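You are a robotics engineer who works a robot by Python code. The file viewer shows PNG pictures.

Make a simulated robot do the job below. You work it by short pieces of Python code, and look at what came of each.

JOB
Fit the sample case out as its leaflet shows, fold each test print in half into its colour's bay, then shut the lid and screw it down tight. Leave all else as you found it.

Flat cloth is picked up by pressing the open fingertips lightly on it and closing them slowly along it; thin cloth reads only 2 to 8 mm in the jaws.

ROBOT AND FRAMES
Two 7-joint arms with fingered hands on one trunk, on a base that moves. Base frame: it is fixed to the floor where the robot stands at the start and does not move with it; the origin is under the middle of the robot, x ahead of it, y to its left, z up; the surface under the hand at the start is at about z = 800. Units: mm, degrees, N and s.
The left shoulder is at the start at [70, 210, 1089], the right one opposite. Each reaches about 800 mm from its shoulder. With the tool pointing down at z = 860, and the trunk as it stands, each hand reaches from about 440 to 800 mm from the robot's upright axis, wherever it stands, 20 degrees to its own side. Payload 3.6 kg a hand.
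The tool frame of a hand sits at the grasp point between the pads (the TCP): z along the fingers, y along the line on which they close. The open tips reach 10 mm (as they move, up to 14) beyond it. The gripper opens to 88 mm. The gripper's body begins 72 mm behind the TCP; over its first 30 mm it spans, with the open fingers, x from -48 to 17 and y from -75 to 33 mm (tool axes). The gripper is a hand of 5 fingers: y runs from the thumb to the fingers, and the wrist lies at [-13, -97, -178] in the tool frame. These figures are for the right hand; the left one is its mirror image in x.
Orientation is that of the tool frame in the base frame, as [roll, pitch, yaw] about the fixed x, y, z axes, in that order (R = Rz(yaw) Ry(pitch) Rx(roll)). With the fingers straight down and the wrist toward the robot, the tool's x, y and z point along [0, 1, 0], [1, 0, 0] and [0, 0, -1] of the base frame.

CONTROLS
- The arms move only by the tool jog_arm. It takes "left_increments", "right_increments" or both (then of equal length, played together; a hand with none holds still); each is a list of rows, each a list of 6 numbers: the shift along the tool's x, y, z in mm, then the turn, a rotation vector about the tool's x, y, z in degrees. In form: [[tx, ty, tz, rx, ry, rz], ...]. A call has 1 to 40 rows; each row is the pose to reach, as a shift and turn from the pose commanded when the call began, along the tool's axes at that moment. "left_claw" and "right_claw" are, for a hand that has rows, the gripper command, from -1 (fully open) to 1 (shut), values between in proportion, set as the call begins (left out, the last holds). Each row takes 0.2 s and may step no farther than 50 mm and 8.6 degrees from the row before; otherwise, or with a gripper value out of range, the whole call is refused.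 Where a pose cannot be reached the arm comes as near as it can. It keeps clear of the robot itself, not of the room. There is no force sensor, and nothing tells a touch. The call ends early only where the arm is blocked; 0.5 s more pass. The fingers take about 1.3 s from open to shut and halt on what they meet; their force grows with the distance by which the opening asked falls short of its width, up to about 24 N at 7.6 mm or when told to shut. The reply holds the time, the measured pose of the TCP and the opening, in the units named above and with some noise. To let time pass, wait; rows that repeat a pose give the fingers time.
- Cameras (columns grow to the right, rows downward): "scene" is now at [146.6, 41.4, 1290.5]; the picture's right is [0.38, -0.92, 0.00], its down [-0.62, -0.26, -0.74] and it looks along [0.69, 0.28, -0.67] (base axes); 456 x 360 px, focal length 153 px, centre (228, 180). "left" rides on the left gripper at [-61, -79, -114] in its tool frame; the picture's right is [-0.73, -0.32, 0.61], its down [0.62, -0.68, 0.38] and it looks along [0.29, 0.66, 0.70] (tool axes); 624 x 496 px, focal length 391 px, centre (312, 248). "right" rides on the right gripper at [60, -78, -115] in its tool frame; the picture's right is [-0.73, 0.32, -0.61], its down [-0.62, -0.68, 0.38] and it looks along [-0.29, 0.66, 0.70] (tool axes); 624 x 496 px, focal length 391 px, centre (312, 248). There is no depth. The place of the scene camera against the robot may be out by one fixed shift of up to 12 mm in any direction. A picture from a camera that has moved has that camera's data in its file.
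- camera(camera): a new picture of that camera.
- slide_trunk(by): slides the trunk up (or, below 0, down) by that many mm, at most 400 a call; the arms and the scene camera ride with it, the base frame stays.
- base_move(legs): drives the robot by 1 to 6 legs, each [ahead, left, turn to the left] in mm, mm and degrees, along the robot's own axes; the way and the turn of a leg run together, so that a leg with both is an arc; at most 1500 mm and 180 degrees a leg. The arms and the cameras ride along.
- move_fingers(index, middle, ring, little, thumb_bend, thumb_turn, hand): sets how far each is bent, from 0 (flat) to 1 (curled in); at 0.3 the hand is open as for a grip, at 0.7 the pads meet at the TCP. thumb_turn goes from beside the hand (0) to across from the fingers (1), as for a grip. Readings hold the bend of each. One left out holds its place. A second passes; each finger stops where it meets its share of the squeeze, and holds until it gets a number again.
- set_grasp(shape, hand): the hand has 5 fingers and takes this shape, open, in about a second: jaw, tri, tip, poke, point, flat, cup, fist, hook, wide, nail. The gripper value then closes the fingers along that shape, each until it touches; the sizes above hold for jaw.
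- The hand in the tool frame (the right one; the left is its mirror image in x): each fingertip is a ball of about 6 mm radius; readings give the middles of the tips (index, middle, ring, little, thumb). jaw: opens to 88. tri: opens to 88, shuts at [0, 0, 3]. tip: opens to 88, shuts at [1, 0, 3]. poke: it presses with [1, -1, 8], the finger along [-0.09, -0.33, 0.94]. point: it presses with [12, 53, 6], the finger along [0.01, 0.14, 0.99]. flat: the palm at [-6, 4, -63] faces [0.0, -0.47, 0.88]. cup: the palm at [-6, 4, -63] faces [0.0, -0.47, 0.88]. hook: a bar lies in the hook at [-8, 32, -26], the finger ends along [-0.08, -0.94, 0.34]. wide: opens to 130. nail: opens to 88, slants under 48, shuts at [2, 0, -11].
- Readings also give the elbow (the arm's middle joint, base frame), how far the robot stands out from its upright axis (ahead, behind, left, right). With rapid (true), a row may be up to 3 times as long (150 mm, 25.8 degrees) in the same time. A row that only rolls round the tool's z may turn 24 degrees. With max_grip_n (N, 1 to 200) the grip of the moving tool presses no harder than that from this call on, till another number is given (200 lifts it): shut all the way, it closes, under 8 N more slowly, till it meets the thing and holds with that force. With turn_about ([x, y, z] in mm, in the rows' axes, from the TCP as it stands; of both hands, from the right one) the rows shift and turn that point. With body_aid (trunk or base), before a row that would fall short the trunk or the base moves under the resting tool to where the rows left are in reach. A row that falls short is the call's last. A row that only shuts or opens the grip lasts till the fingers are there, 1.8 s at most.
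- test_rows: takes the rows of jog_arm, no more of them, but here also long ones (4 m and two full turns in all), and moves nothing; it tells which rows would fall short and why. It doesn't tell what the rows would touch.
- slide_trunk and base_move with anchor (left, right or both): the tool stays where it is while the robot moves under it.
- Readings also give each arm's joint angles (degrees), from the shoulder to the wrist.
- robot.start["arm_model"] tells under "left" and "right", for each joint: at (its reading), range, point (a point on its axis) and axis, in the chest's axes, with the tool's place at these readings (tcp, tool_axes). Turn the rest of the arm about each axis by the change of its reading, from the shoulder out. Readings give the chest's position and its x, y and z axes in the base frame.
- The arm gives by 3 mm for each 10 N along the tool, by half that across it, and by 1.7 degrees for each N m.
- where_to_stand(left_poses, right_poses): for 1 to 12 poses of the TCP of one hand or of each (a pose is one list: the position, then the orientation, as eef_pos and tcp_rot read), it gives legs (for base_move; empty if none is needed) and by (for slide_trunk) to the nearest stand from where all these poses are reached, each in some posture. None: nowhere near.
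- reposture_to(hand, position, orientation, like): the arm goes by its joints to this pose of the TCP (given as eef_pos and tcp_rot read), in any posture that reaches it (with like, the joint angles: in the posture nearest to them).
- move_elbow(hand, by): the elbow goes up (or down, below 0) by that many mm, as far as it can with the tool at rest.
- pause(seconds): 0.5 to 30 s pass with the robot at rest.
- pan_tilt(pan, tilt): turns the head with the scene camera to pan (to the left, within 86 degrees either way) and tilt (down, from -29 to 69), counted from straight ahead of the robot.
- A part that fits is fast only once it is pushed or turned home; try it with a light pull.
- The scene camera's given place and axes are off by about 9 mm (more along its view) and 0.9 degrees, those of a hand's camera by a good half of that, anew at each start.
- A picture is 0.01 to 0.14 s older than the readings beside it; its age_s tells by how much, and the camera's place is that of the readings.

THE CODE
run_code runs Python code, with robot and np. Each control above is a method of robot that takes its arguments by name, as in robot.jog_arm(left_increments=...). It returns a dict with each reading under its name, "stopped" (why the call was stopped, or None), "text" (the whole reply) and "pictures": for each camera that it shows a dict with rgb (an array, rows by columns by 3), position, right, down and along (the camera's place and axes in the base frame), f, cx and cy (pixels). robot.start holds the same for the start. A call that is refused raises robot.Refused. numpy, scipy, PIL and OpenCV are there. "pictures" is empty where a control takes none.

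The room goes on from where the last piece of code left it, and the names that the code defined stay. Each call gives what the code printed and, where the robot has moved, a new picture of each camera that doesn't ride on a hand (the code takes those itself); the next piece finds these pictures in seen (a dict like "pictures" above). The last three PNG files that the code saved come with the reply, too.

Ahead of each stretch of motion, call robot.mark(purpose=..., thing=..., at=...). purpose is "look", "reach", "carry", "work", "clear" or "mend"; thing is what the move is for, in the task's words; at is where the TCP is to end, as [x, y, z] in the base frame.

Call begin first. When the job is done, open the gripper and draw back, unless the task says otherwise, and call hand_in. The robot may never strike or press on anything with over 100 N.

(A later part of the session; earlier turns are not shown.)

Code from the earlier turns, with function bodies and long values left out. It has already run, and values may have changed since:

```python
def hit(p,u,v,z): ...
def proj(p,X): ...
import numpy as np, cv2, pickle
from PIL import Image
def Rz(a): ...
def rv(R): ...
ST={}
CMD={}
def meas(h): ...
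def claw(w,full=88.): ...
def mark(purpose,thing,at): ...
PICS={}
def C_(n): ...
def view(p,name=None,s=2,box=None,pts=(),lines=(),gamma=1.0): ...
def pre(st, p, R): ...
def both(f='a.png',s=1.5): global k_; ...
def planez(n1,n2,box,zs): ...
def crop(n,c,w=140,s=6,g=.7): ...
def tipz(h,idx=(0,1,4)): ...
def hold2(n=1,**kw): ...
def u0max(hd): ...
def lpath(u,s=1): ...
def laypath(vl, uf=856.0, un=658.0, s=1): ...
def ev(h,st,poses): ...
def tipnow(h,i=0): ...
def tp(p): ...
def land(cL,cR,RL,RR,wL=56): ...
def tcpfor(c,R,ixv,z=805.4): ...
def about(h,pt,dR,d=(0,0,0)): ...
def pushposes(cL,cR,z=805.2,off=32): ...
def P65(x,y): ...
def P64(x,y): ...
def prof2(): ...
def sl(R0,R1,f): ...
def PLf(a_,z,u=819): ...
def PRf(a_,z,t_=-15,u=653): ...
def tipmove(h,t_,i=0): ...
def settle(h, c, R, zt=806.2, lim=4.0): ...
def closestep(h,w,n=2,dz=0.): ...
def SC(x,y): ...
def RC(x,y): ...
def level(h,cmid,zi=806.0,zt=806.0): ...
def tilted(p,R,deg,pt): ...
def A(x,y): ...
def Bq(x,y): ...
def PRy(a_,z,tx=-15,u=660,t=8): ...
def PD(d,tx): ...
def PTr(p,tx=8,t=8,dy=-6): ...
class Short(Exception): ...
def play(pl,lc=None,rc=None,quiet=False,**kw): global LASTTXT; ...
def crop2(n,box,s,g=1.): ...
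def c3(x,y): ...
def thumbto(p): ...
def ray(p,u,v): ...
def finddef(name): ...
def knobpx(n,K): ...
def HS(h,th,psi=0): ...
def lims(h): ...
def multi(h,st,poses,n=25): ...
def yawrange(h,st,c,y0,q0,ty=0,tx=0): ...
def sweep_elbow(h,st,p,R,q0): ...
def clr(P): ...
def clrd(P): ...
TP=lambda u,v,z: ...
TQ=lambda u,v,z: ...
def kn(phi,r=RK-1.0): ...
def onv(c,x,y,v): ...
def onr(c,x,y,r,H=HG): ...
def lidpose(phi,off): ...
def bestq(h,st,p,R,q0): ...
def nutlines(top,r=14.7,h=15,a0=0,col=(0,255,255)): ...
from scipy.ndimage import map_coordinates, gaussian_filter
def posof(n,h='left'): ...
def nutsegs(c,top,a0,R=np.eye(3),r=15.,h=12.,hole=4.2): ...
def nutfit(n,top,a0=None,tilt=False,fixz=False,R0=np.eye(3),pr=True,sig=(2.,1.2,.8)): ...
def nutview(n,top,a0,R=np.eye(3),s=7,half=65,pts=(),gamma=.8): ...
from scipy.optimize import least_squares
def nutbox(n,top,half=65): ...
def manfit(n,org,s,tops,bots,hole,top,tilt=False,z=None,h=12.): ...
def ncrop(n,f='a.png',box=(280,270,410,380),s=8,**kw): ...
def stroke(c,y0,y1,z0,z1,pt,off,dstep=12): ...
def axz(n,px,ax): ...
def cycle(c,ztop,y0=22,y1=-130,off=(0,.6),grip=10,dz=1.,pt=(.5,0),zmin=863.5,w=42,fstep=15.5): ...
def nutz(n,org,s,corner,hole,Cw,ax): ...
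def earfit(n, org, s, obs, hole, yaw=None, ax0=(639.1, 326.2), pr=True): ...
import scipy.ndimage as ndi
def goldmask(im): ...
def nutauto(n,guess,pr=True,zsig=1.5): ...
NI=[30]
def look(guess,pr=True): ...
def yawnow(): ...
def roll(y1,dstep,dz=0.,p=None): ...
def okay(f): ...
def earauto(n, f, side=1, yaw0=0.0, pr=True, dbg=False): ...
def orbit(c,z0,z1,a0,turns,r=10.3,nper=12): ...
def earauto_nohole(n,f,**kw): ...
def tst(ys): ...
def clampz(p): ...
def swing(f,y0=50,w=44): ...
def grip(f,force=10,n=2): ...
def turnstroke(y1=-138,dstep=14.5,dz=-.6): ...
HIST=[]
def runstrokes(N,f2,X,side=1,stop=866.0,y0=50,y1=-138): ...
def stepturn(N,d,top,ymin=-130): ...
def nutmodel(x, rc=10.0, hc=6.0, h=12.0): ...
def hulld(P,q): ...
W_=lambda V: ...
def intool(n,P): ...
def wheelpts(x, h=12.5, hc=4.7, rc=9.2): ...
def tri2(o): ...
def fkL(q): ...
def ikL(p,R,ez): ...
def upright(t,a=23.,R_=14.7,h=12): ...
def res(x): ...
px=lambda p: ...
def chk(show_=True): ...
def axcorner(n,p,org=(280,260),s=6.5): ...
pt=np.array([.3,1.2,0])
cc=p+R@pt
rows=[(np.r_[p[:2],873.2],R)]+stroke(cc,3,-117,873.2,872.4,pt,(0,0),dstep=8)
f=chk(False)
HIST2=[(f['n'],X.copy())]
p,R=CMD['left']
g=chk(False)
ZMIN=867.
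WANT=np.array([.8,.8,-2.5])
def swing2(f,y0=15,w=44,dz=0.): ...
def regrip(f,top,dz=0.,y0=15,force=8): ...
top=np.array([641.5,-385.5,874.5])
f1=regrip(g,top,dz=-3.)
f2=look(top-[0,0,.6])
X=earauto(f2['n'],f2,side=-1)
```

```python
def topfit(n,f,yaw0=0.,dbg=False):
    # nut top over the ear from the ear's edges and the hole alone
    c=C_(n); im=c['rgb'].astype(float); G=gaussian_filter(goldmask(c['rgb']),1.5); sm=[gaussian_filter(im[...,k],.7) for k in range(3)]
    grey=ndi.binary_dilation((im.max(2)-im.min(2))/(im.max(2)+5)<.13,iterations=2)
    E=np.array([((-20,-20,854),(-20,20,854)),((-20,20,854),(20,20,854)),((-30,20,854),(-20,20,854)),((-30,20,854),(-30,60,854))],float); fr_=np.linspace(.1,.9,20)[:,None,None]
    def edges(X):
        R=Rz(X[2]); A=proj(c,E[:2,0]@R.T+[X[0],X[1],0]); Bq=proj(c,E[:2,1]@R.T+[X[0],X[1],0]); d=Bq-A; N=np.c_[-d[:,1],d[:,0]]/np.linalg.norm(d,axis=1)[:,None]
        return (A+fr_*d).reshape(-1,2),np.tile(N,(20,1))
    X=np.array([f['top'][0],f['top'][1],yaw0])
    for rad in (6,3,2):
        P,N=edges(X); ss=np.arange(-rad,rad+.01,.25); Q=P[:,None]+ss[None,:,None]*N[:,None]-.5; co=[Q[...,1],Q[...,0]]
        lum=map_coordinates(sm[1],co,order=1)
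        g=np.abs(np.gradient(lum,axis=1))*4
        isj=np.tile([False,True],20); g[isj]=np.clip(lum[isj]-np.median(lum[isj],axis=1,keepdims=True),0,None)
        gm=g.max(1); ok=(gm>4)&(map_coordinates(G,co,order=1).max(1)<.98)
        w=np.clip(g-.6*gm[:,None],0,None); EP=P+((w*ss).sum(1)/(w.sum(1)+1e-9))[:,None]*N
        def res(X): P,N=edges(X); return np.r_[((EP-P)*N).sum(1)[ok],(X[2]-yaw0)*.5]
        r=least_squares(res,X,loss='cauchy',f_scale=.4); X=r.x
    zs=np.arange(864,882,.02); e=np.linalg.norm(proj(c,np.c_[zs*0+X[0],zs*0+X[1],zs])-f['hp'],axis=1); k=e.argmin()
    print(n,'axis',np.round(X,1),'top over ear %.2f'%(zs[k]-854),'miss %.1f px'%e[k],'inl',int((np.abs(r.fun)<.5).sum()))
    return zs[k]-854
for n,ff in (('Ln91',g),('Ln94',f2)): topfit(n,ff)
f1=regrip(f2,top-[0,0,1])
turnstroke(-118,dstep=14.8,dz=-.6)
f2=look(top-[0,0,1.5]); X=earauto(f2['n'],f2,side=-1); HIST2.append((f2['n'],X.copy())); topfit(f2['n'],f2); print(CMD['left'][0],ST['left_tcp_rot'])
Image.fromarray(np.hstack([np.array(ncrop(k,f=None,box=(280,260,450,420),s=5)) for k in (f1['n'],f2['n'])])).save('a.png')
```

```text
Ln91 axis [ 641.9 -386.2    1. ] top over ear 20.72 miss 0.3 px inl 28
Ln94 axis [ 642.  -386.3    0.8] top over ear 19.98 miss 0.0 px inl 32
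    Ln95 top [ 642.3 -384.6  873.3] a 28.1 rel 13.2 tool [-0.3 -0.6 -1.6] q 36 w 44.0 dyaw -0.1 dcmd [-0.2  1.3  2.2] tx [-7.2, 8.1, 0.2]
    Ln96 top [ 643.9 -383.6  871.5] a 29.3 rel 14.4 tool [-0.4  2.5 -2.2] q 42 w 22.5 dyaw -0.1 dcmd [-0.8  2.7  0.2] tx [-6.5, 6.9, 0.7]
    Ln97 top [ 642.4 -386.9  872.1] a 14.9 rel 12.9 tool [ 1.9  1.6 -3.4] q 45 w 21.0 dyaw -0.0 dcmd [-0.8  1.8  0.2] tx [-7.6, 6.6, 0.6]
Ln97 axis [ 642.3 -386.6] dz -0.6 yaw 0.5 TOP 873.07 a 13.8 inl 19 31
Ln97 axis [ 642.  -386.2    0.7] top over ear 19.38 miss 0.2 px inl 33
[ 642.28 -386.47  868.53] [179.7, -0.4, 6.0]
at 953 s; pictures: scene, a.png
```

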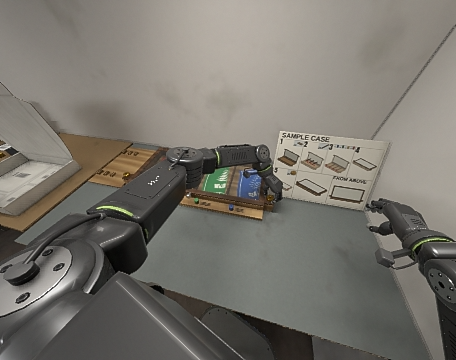

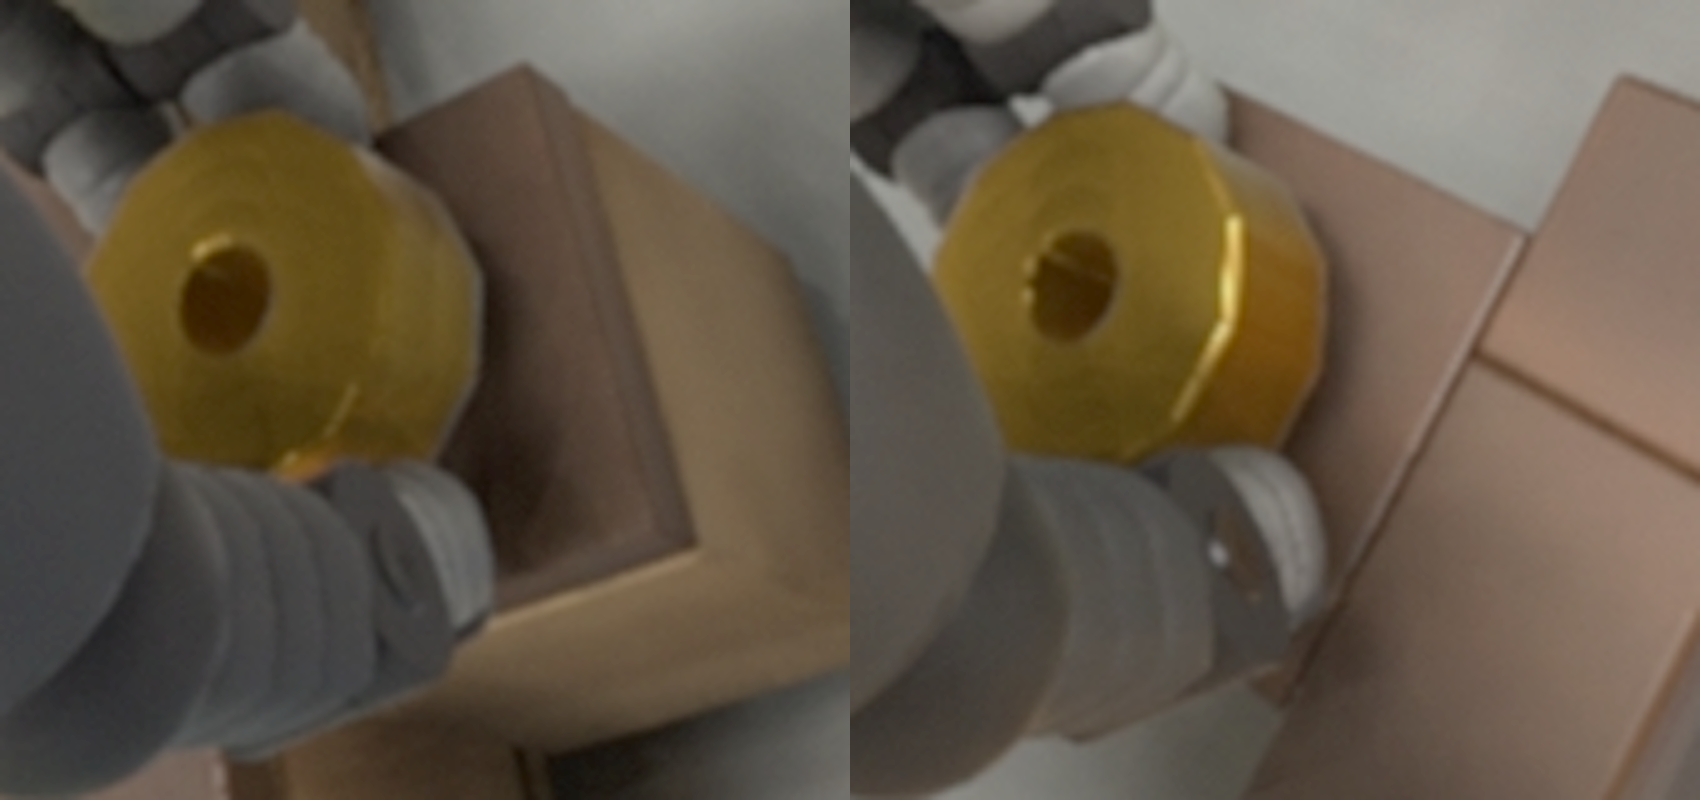

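```python
ims=[]; last=19.38
for k in range(2):
    tp_=np.array([642,-385.5,852.8+last])
    f1=regrip(f2,tp_)
    turnstroke(-118,dstep=14.8,dz=-.6)
    f2=look(tp_-[0,0,.6]); h_=topfit(f2['n'],f2); slip=(f2['rel']-f1['rel']+15)%30-15; print('slip %.1f'%slip,CMD['left'][0])
    ims.append(np.array(ncrop(f2['n'],f=None,box=(280,260,450,420),s=5)))
    if not okay(f2) or abs(slip)>8 or last-h_<.3: print('STOP'); break
    last=h_
Image.fromarray(np.hstack(ims)).save('a.png')
```

```text
Ln98 top [ 643.2 -382.6  872.3] a 14.2 rel 29.3 tool [ 2.7  2.7 -2.7] q 43 w 43.6 dyaw -0.1 dcmd [-1.4  1.5  0.6] tx [-7.5, 7.4, -0.2]
    Ln99 top [ 642.9 -383.2  872.2] a 14.0 rel 28.9 tool [-0.5  1.4 -3. ] q 39 w 22.9 dyaw 0.1 dcmd [-2.2  2.6  0.1] tx [-7.1, 7.3, 0.2]
    Ln100 top [ 641.8 -385.3  873.4] a 4.3 rel 2.3 tool [-1.6 -0.7 -5.3] q 41 w 20.1 dyaw -0.0 dcmd [-0.7 -1.  -0.4] tx [-7.7, 6.8, -1.1]
Ln100 axis [ 641.4 -385.6    0.9] top over ear 19.60 miss 0.7 px inl 33
slip 3.4 [ 643.62 -385.7   868.47]
STOP
at 959 s; pictures: scene, a.png
```

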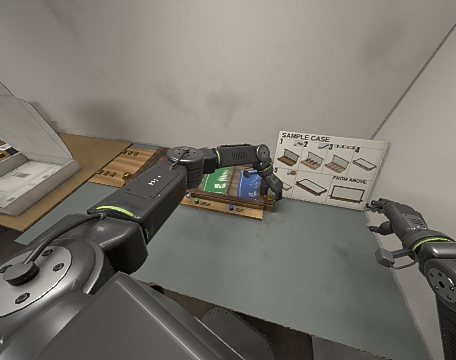

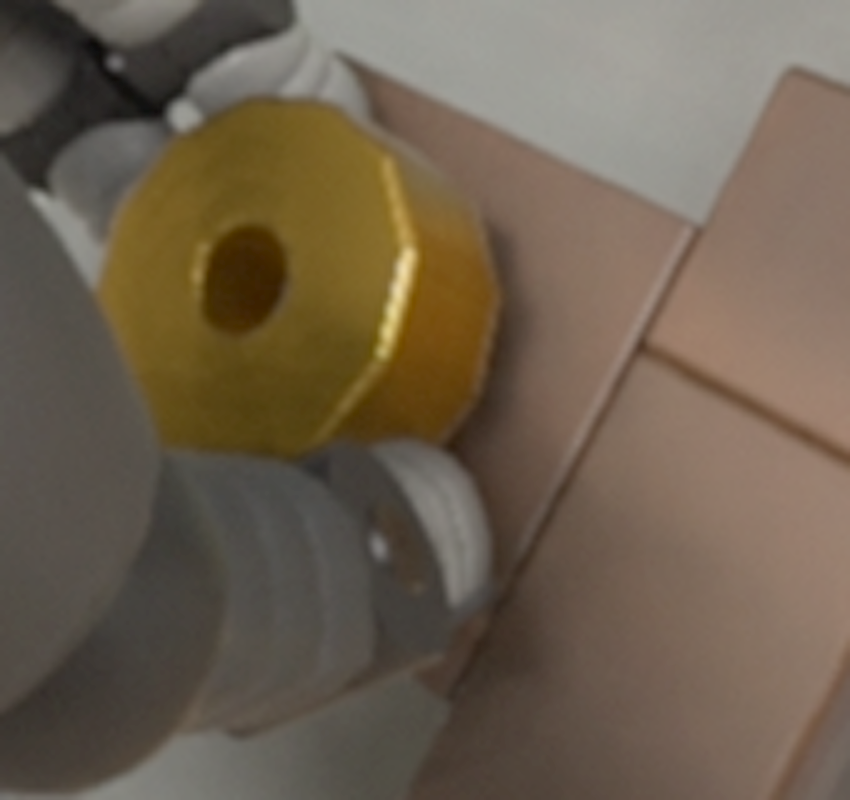

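```python
def planereg(n,ref='Ln91',AXs=(641.9,-386.2)):
    c0,c=C_(ref),C_(n)
    uu,vv=np.meshgrid(np.arange(606,664,.4),np.arange(-376,-335,.4)); P=np.c_[uu.ravel(),vv.ravel(),uu.ravel()*0+854]
    q0=proj(c0,P); ok=(q0[:,0]>392)&(q0[:,1]<392)&~((P[:,0]>633)&(P[:,1]>-347)); P=P[ok]; q0=q0[ok]
    def feat(cc,s):
        l=np.log(cc['rgb'].astype(float)[...,1]+8); return gaussian_filter(l,s)-gaussian_filter(l,s*3)
    x=np.zeros(4); A=np.array([AXs[0],AXs[1],854])
    for s in (2.5,1.):
        a=map_coordinates(feat(c0,s),[q0[:,1]-.5,q0[:,0]-.5],order=1); Fi=feat(c,s)
        def res(x):
            q=proj(c,(P-A)@Rz(x[3]).T+A+x[:3]); return map_coordinates(Fi,[q[:,1]-.5,q[:,0]-.5],order=1)-a
        r=least_squares(res,x,diff_step=None,x_scale=1,loss='soft_l1',f_scale=.02,jac='3-point'); x=r.x
    return x,A+x[:3]
def holefit(n,hp):
    c=C_(n); l=gaussian_filter(c['rgb'].astype(float)[...,:2].mean(2),.6); pts=[]
    for a in np.radians(np.arange(0,360,10)):
        rr=np.arange(6,15,.2); v=map_coordinates(l,[hp[1]+rr*np.sin(a)-.5,hp[0]+rr*np.cos(a)-.5],order=1); gr=np.gradient(np.log(v+3)); k=gr.argmax(); pts.append(hp+rr[k]*np.array([np.cos(a),np.sin(a)]))
    pts=np.array(pts); return pts
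def toph(n,f):
    x,A=planereg(n); c=C_(n); pts=holefit(n,f['hp'])
    def res(y):
        W=np.array([hit(c,*p,A[2]+y[0]) for p in pts]); return np.linalg.norm(W[:,:2]-A[:2]-y[2]*lat,axis=1)-y[1]
    d=A-c['position']; lat=np.array([-d[1],d[0]])/np.hypot(*d[:2])
    r=least_squares(res,[19,4.2,0],loss='cauchy',f_scale=.15); print(n,'shift',np.round(x,1),'top over ear %.2f r %.2f lat %.2f'%tuple(r.x)); return r.x[0]
for n in ('Ln90','Ln91','Ln94','Ln97','Ln100'):
    pm,Rm=posof(n); ff=nutauto(n,pm+Rm@[1,1,-2],pr=False); toph(n,ff)
```

```text
Ln90 shift [ 0.2 -0.8 -0.3  0. ] top over ear 20.50 r 3.95 lat 0.17
Ln91 shift [0. 0. 0. 0.] top over ear 20.45 r 3.95 lat 0.06
Ln94 shift [-0.  -0.6 -0.8 -0.1] top over ear 20.11 r 3.98 lat 0.15
Ln97 shift [ 0.1 -0.7 -1.2 -0. ] top over ear 19.60 r 3.92 lat 0.09
Ln100 shift [-0.5  1.2  0.9  0. ] top over ear 19.14 r 3.97 lat 0.21
at 959 s; pictures: none, as the robot has not moved
```

```python
x=earfit('Ln93',np.array([280,260]),5,[((20,-20,853),(563,70)),((-20,-20,853),(698,543))],(265,307),yaw=.7,ax0=(641,-384))
x=earfit('Ln96',np.array([280,260]),5,[((20,-20,853),(527,62)),((-20,-20,853),(658,537))],(226,300),yaw=.7,ax0=(641,-384))
x=earfit('Ln100',np.array([280,260]),5,[((-20,20,853),(696,228)),((20,20,853),(449,699))],(244,279),yaw=.7,ax0=(641,-384))
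for i in range(48,64):
    n='Ln%d'%i
    if n in PICS:
        pm,Rm=posof(n); print(n,np.round(pm,1),'yaw %.0f'%np.degrees(np.arctan2(Rm[1,1],Rm[0,1])),PICS[n]['st']['left_width'])
ims=[np.array(view(C_('Ln%d'%i),None,s=2.2,box=(260,230,500,450),gamma=.7)) for i in range(52,64)]
Image.fromarray(np.vstack([np.hstack(ims[k:k+4]) for k in (0,4,8)])).save('m.png'); view(C_('Ln100'),'a.png',s=.5)
```

```text
Ln93 axis [ 641.2 -385. ] dz 1.9 yaw 0.6 top 874.05 rms 0.30
Ln96 axis [ 641.7 -385.5] dz 1.2 yaw 0.5 top 873.65 rms 0.33
Ln100 axis [ 641.6 -385.2] dz 0.5 yaw 0.7 top 873.22 rms 0.08
Ln48 [639.8 324.6 867. ] yaw 12 24.9
Ln49 [637.2 324.1 868. ] yaw 12 19.1
Ln50 [636.7 323.9 868. ] yaw 2 19.1
Ln51 [636.6 324.1 867.6] yaw -8 18.7
Ln52 [636.3 324.4 867.9] yaw -18 18.8
Ln53 [636.3 324.4 867.9] yaw -18 18.8
Ln54 [634.5 325.3 869.1] yaw -33 16.5
Ln55 [638.5 326.6 865.6] yaw 30 47.0
Ln56 [635.9 326.4 866.8] yaw 30 34.1
Ln57 [635.7 323.2 867.1] yaw 10 29.8
Ln58 [636.2 326.2 866.7] yaw -9 27.4
Ln59 [636.6 326.9 868.3] yaw -16 27.8
Ln60 [636.8 325.8 867.4] yaw -23 28.2
Ln61 [637.3 326.2 868.3] yaw -30 28.5
Ln62 [638.  327.3 867.6] yaw -36 28.5
Ln63 [638.2 326.  882.6] yaw -38 56.5
at 959 s; pictures: a.png
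```

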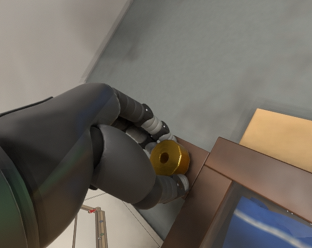

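View /workdir/runs/start0/m.png

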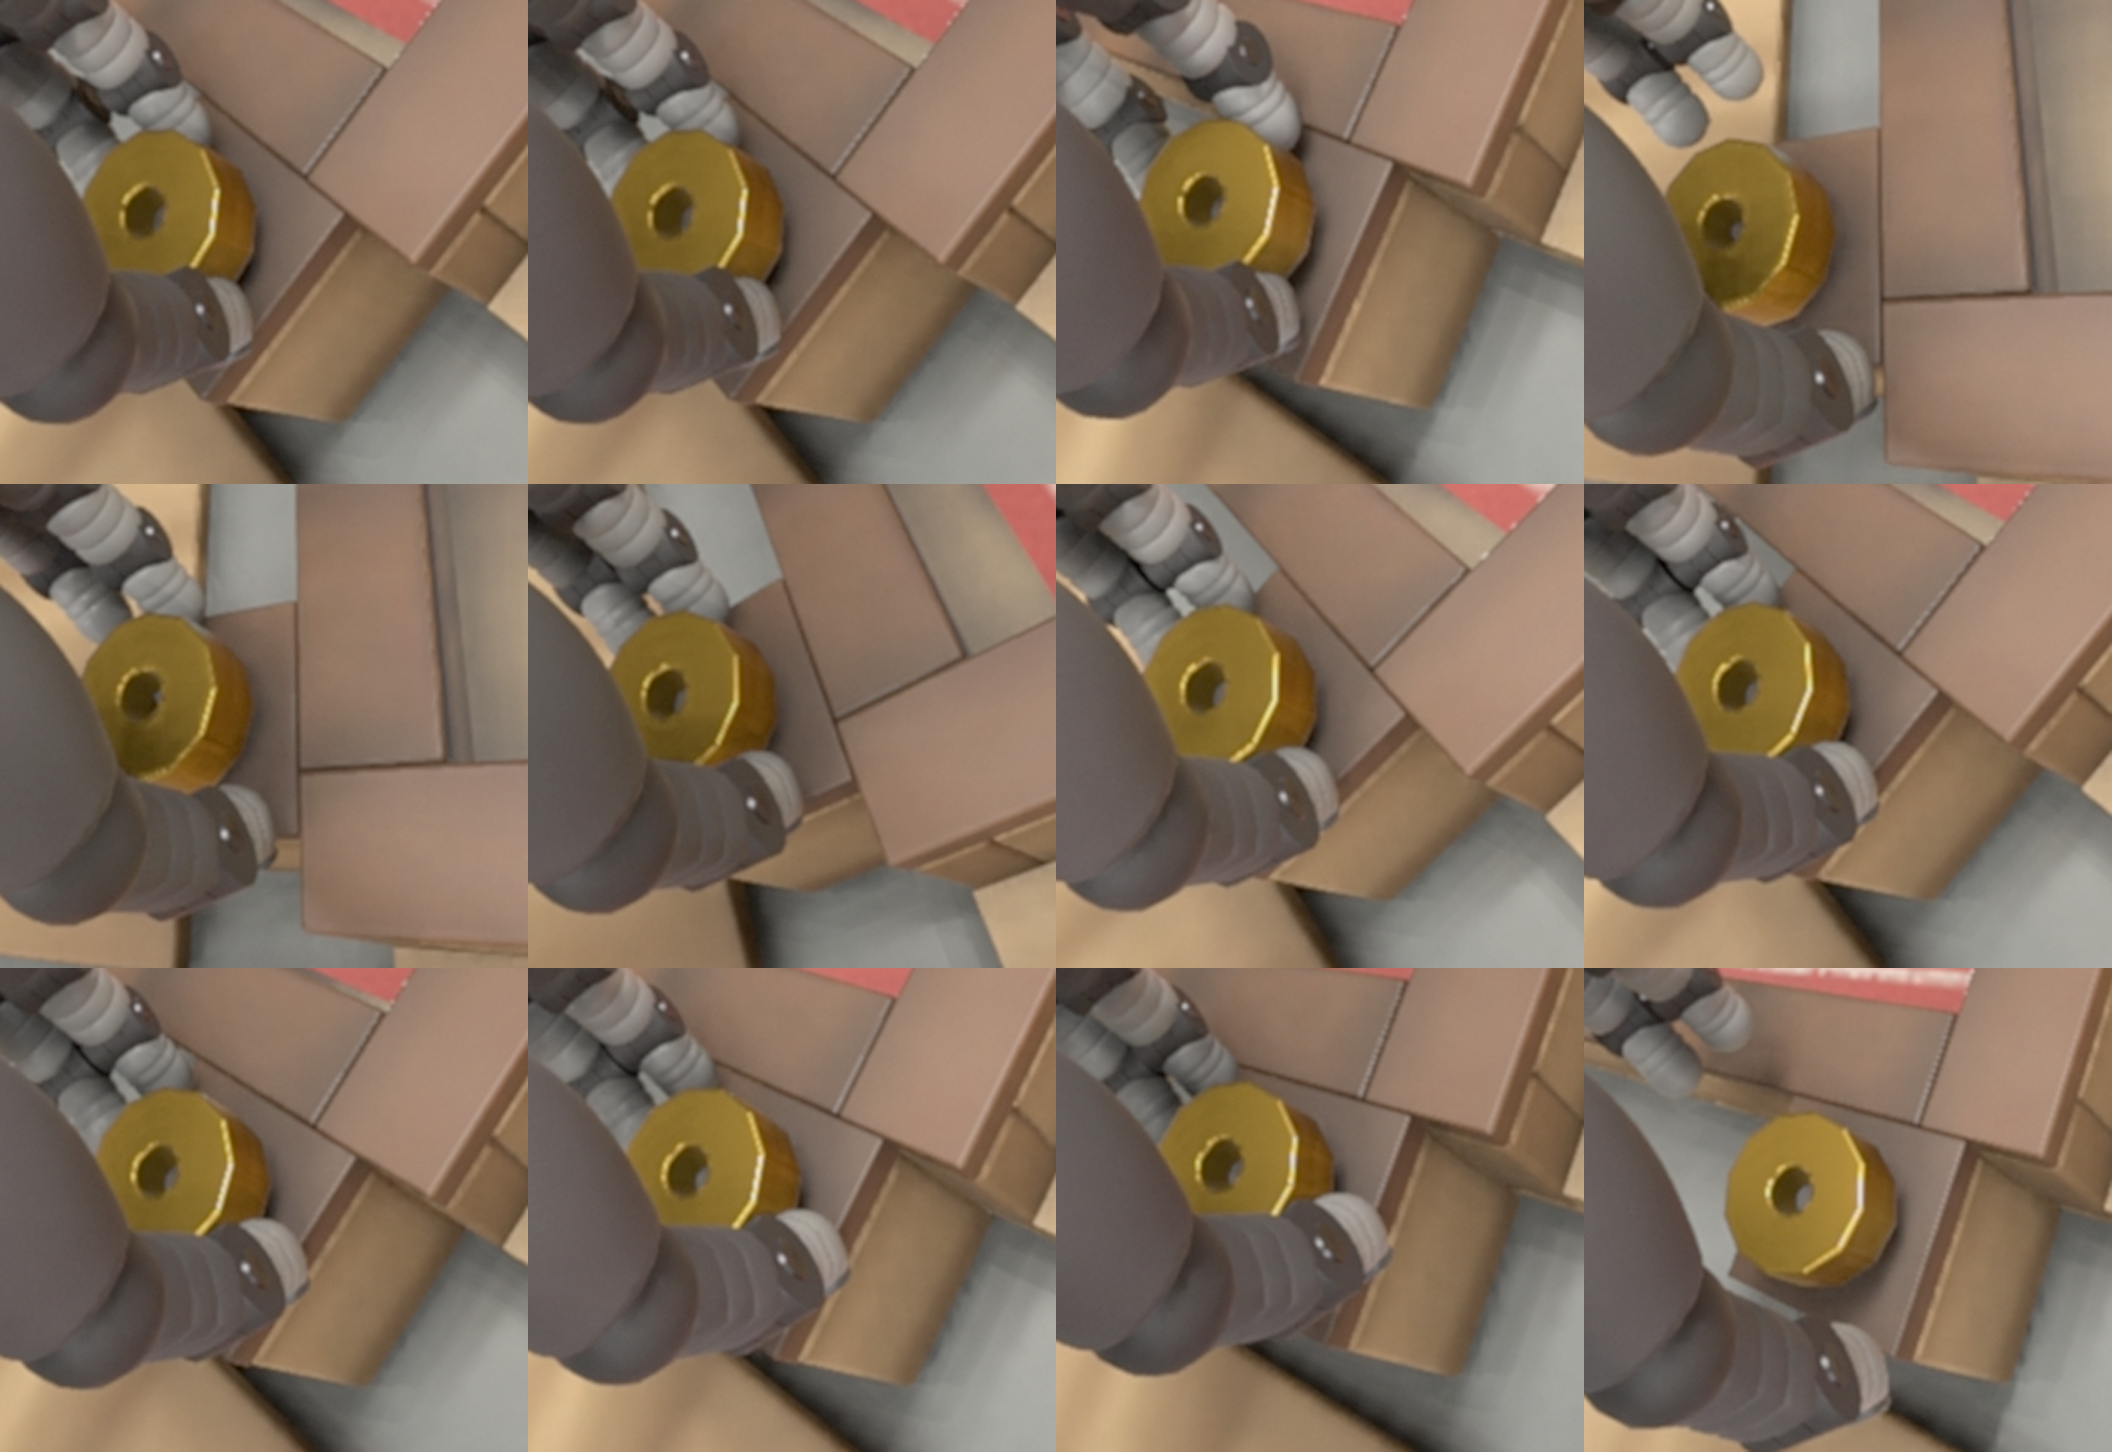

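```python
def freestrokes(N,f2,last,floor):
    ims=[]
    for k in range(N):
        tp_=np.array([642,-385.5,853+last])
        f1=regrip(f2,tp_)
        turnstroke(-118,dstep=14.8,dz=-.45)
        f2=look(tp_-[0,0,.5]); h_=toph(f2['n'],f2); slip=(f2['rel']-f1['rel']+15)%30-15; print('slip %.1f'%slip,CMD['left'][0])
        ims.append(np.array(ncrop(f2['n'],f=None,box=(280,260,450,420),s=3.6)))
        bad=not okay(f2) or abs(slip)>9 or last-h_<.15; last=h_
        if bad or h_<floor: print('STOP'); break
    Image.fromarray(np.hstack(ims)).save('a.png')
    return f2,last
f2,last=freestrokes(3,f2,19.14,17.6)
```

```text
Ln101 top [ 642.  -383.5  871.8] a 1.7 rel 16.9 tool [-0.8  0.8 -1.5] q 39 w 44.4 dyaw -0.2 dcmd [-1.6  1.   0.4] tx [-6.7, 7.6, -0.7]
    Ln102 top [ 643.5 -383.2  871.8] a 3.9 rel 19.1 tool [-0.8  1.8 -3.3] q 44 w 21.6 dyaw -0.2 dcmd [-1.3  2.1 -1. ] tx [-6.6, 7.1, 0.0]
    Ln103 top [ 643.3 -386.7  872.1] a 17.1 rel 15.2 tool [ 0.5 -0.2 -2.3] q 47 w 20.4 dyaw -0.1 dcmd [-0.1 -1.6  0.8] tx [-6.6, 7.2, 0.2]
Ln103 shift [ 1.  -0.   0.4  0. ] top over ear 18.67 r 3.90 lat 0.11
slip -3.9 [ 642.9  -385.05  869.  ]
    Ln104 top [ 641.9 -384.   872.2] a 15.5 rel 0.5 tool [-1.1 -0.1 -2.7] q 43 w 43.8 dyaw 0.0 dcmd [-1.2  1.4  0.6] tx [-8.8, 6.7, -0.1]
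    Ln105 top [ 642.7 -383.5  869.8] a 14.5 rel 29.5 tool [ 1.   1.2 -0.8] q 35 w 22.0 dyaw 0.0 dcmd [-0.9  1.   0. ] tx [-7.0, 7.4, -0.4]
    Ln106 top [ 642.1 -387.5  872. ] a 4.1 rel 2.1 tool [ 0.5  2.8 -3.5] q 41 w 20.1 dyaw -0.0 dcmd [ 0.2  1.1 -0. ] tx [-8.0, 7.4, 0.5]
Ln106 shift [-0.1 -1.   0.4 -0. ] top over ear 18.08 r 3.89 lat 0.22
slip 2.6 [ 642.75 -385.79  868.53]
    Ln107 top [ 641.6 -383.8  871.1] a 30.0 rel 15.2 tool [ 0.2  0.  -1.1] q 39 w 44.4 dyaw -0.2 dcmd [-0.2  3.   1. ] tx [-6.7, 7.8, -0.9]
    Ln108 top [ 642.8 -383.   869.9] a 2.7 rel 17.8 tool [ 2.7  1.8 -1.7] q 39 w 22.9 dyaw -0.1 dcmd [ 0.3  1.4 -0.3] tx [-6.2, 7.8, -0.6]
    Ln109 top [ 642.7 -386.7  871.9] a 20.5 rel 18.4 tool [ 0.7 -1.2 -3.6] q 46 w 21.0 dyaw 0.1 dcmd [0.  0.1 0.3] tx [-8.0, 8.1, -0.6]
Ln109 shift [ 0.3 -0.2  0.9 -0. ] top over ear 17.64 r 3.93 lat 0.06
slip 0.6 [ 641.48 -387.54  868.02]
at 980 s; pictures: scene, a.png
```

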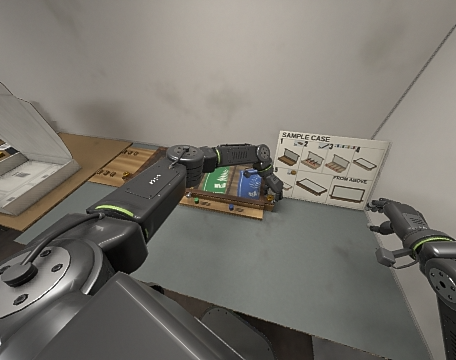

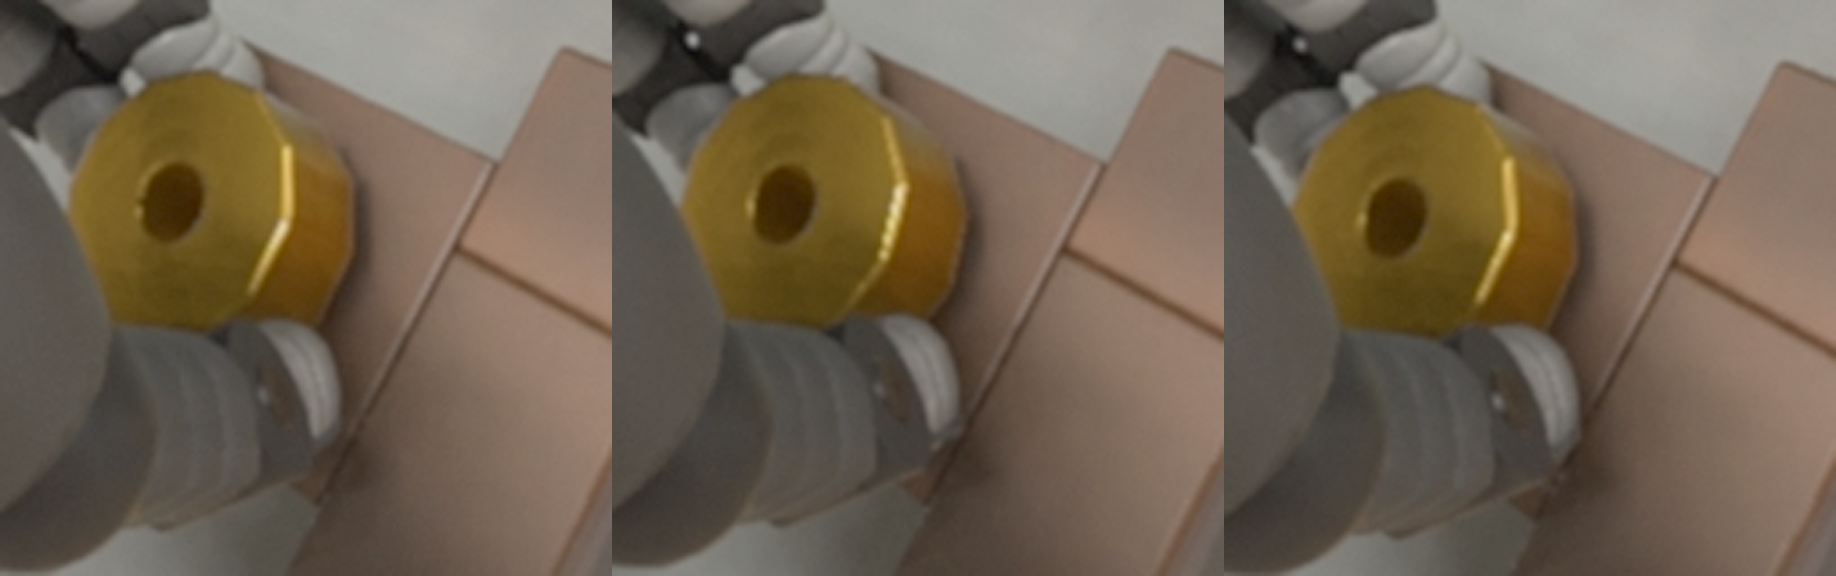

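```python
ims=[]
for n in ('Ln41','Ln52','Ln58','Ln60','Ln106','Ln107','Ln108','Ln109'):
    pm,Rm=posof(n); ff=nutauto(n,pm+Rm@[1,1,-2],pr=False); x,y=np.round(ff['hp']).astype(int)
    ims.append(np.array(view(C_(n),None,s=11,box=(x-20,y-20,x+20,y+20),gamma=.5)))
Image.fromarray(np.vstack([np.hstack(ims[:4]),np.hstack(ims[4:])])).save('a.png')
```

```text
at 980 s; pictures: a.png
```

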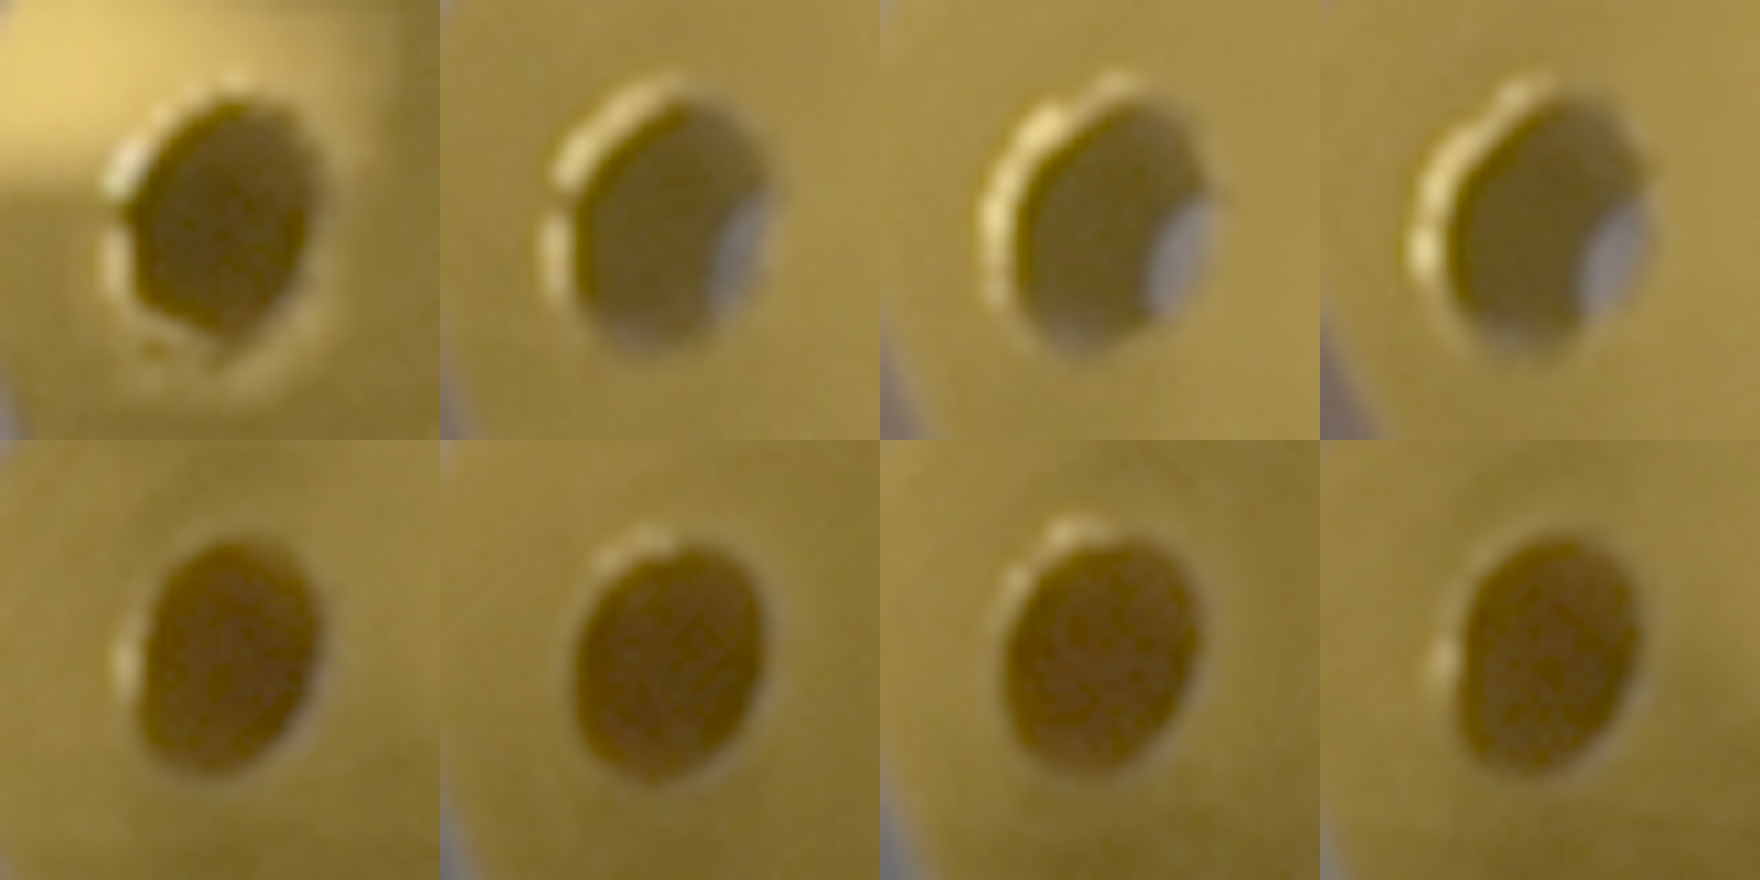

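```python
view(C_('Ln63'),'a.png',s=8,box=(315,275,445,415),gamma=.6)
view(C_('Ln55'),'b.png',s=8,box=(285,275,415,415),gamma=.6)
```

```text
at 980 s; pictures: a.png, b.png
```

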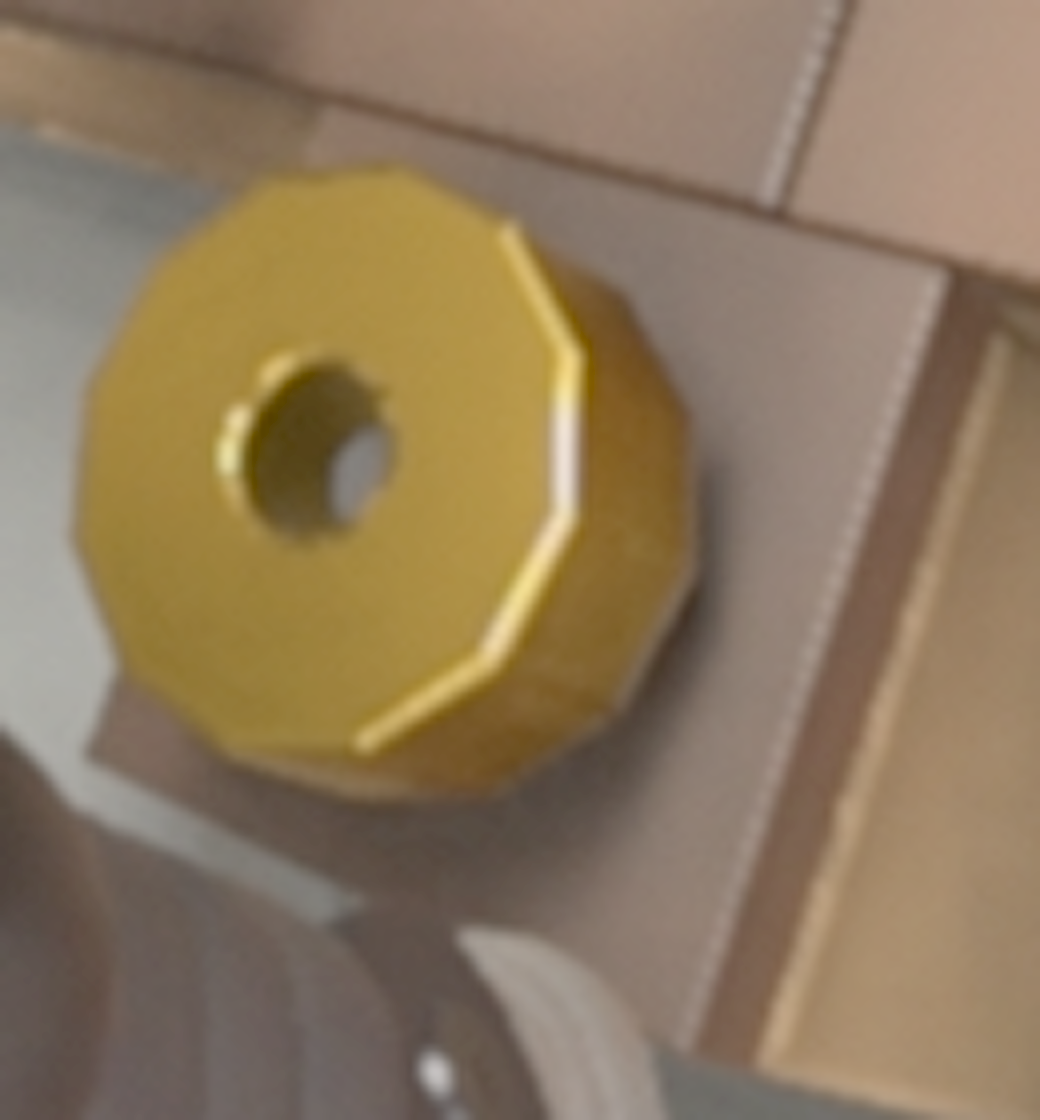

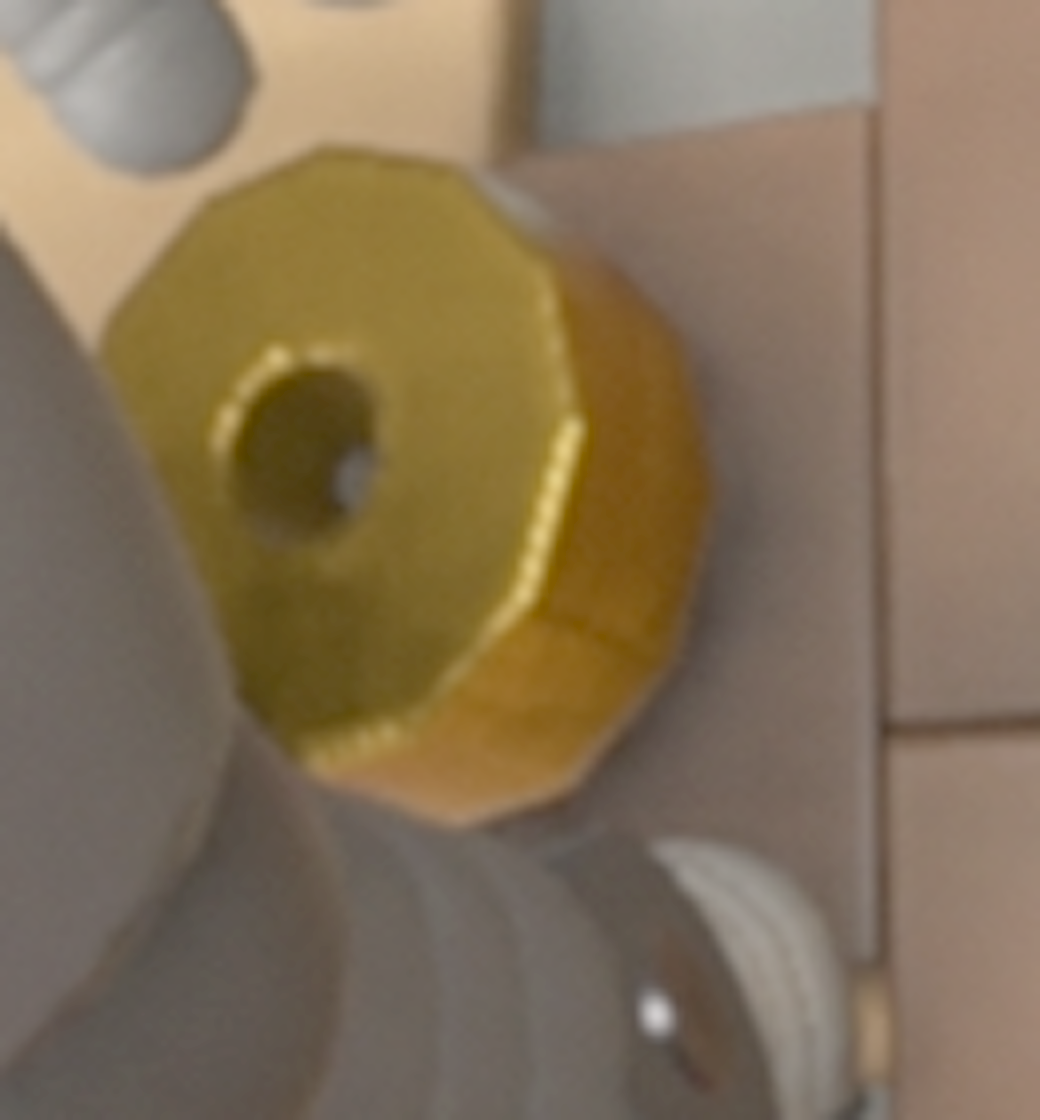

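```python
x=earfit('Ln63',np.array([315,275]),8,[((20,-20,853),(328,103)),((-20,-20,853),(952,268)),((-20,20,853),(690,1047)),((20,20,853),(84,755))],(318,452),ax0=(637,325))
x=earfit('Ln55',np.array([285,275]),8,[((20,-20,853),(872,100)),((-20,-20,853),(878,958))],(305,453),ax0=(637,325))
c=C_('Ln63'); o=np.array([315,275]); A=hit(c,*(np.array([318,452])/8+o),869.5); e=hit(c,*(np.array([331,474])/8+o),869.5); d=A-c['position']; az=d[:2]/np.hypot(*d[:2]); tn=np.hypot(*d[:2])/-d[2]
off=-(e-A)[:2]@az; print('far edge of tip at',off,'tan',tn,'depth for r=2.5,3:',(off+2.5)/tn,(off+3)/tn)
c=C_('Ln75'); print('tip face dia',np.linalg.norm(hit(c,170+170/9,392+126/9,864.6)-hit(c,170+128/9,392+294/9,864.6)))
```

```text
Ln63 axis [634.3 324.1] dz 0.4 yaw 0.4 top 870.00 rms 0.29
Ln55 axis [633.1 326. ] dz 0.9 yaw 0.4 top 870.57 rms 0.22
far edge of tip at 1.2395197981689166 tan 0.7165159464091326 depth for r=2.5,3: 5.219032202855733 5.916853378372878
tip face dia 6.089197407865367
at 980 s; pictures: none, as the robot has not moved
```

```python
f2,last=freestrokes(2,f2,last,16.95)
x_,y_=np.round(f2['hp']).astype(int); view(C_(f2['n']),'b.png',s=11,box=(x_-20,y_-20,x_+20,y_+20),gamma=.5)
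```

```text
Ln110 top [ 643.3 -383.5  870.2] a 19.7 rel 4.7 tool [1.3 2.5 0.4] q 42 w 44.5 dyaw 0.0 dcmd [-0.8  0.9  2. ] tx [-6.5, 7.3, 0.0]
    Ln111 top [ 642.2 -384.5  870. ] a 19.6 rel 4.7 tool [ 0.9 -1.  -3.3] q 30 w 25.0 dyaw -0.1 dcmd [ 0.2  0.5 -0.8] tx [-7.1, 7.1, -0.3]
    Ln112 top [ 642.4 -387.7  870.2] a 6.6 rel 4.5 tool [-0.1  2.3 -3.2] q 41 w 22.9 dyaw 0.1 dcmd [ 0.4 -0.1 -0. ] tx [-8.3, 8.0, 0.6]
Ln112 shift [ 0.1 -1.  -0.1 -0. ] top over ear 17.31 r 4.03 lat 0.25
slip -0.2 [ 643.11 -385.64  867.  ]
    Ln113 top [ 641.9 -384.9  870.7] a 3.0 rel 18.0 tool [-0.   1.1 -0.7] q 38 w 43.8 dyaw 0.0 dcmd [-1.2  1.   2.6] tx [-6.9, 7.8, 0.2]
    Ln114 top [ 643.3 -382.2  868.9] a 4.6 rel 19.5 tool [ 1.   2.1 -1.2] q 39 w 23.7 dyaw 0.1 dcmd [-0.9  3.   0.7] tx [-7.0, 8.8, 0.2]
    Ln115 top [ 641.7 -387.   870.4] a 21.5 rel 19.6 tool [ 1.4 -0.1 -2.5] q 44 w 22.1 dyaw -0.1 dcmd [-2.   0.4  0.9] tx [-6.9, 8.8, -0.4]
Ln115 shift [-0.6 -0.5  0.3  0. ] top over ear 16.76 r 4.04 lat 0.19
slip 0.0 [ 642.43 -386.75  867.  ]
STOP
at 993 s; pictures: scene, a.png, b.png
```

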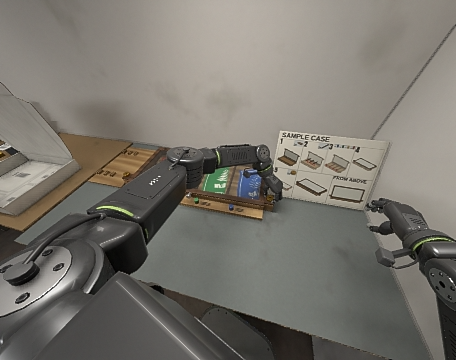

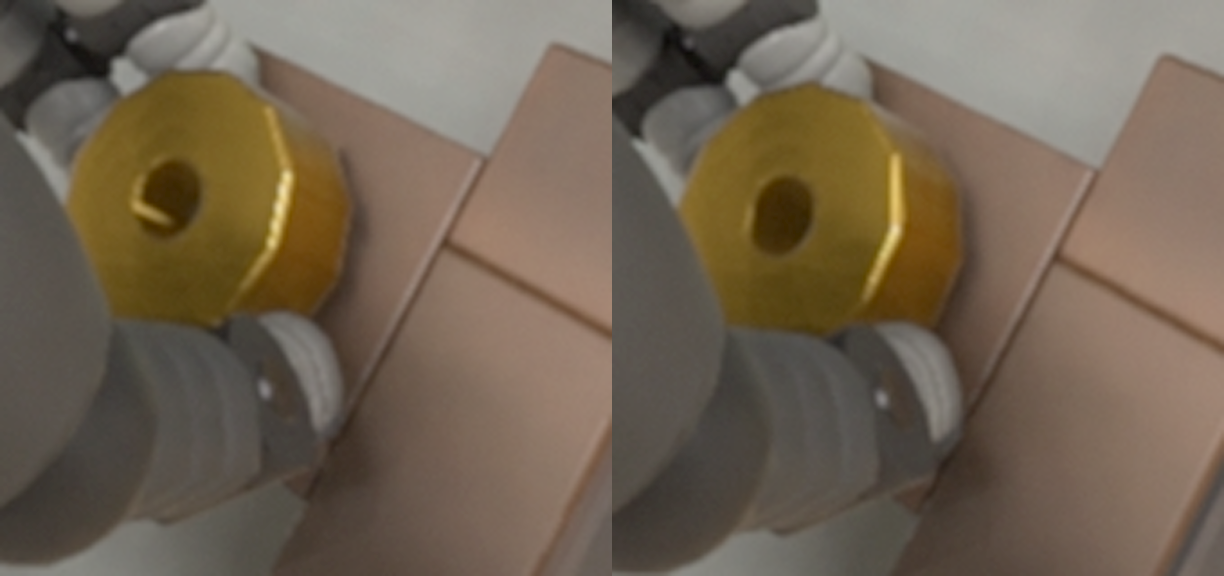

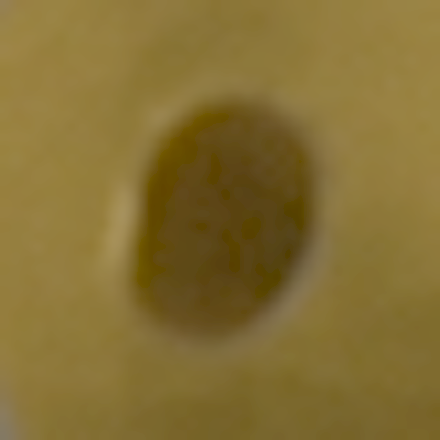

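```python
def segturn(g,top,d=22.,ymin=-119):
    ims=[]; why='end'
    while yawnow()-d>=ymin:
        p,R=CMD['left']; dd=R@np.r_[(g['tool']-WANT)[:2]*.2,0]; dd=dd*min(1,.35/max(np.linalg.norm(dd),1e-6))
        play({'left':roll(yawnow()-d,d/2,p=p+dd)},quiet=True); g0=g; g=look(top)
        ims.append(np.array(ncrop('Ln%d'%NI[0],f=None,box=(275,260,425,400),s=3)))
        if not okay(g): why='odd'; break
        slip=(g['rel']-g0['rel']+10)%30-10; dy=rv(meas('left')[1]@CMD['left'][1].T)[2]; tx=ST['left_fingertips'][4][0]
        print('       yaw %.0f slip %.1f'%(yawnow(),slip))
        if abs(slip)>6.5 or dy>.45 or tx<-3.5: why='resists'; break
    while len(ims)%3: ims.append(ims[0]*0)
    Image.fromarray(np.vstack([np.hstack(ims[i:i+3]) for i in range(0,len(ims),3)])).save('a.png')
    print(why); return g,why
tp_=np.array([642,-385.5,870.])
f1=regrip(f2,tp_,force=9)
f2,why=segturn(f1,tp_)
if why=='end': toph(f2['n'],f2)
```

```text
Ln116 top [ 641.9 -384.6  870.1] a 20.3 rel 5.4 tool [-0.6 -1.3 -2.5] q 42 w 44.4 dyaw -0.1 dcmd [-0.1  2.7  0.6] tx [-7.7, 7.0, -1.1]
    Ln117 top [ 642.4 -383.5  868.7] a 19.6 rel 4.6 tool [ 2.3  2.3 -2.1] q 29 w 26.7 dyaw 0.0 dcmd [-1.2  1.5 -0.4] tx [-8.2, 7.3, 0.0]
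    Ln118 top [ 644.1 -384.4  868.7] a 20.3 rel 26.9 tool [ 2.3  3.7 -1.8] q 29 w 25.1 dyaw 0.4 dcmd [-1.9  1.2 -0.1] tx [-6.5, 8.2, -3.2]
       yaw -7 slip -7.7
resists
at 1000 s; pictures: scene, a.png
```

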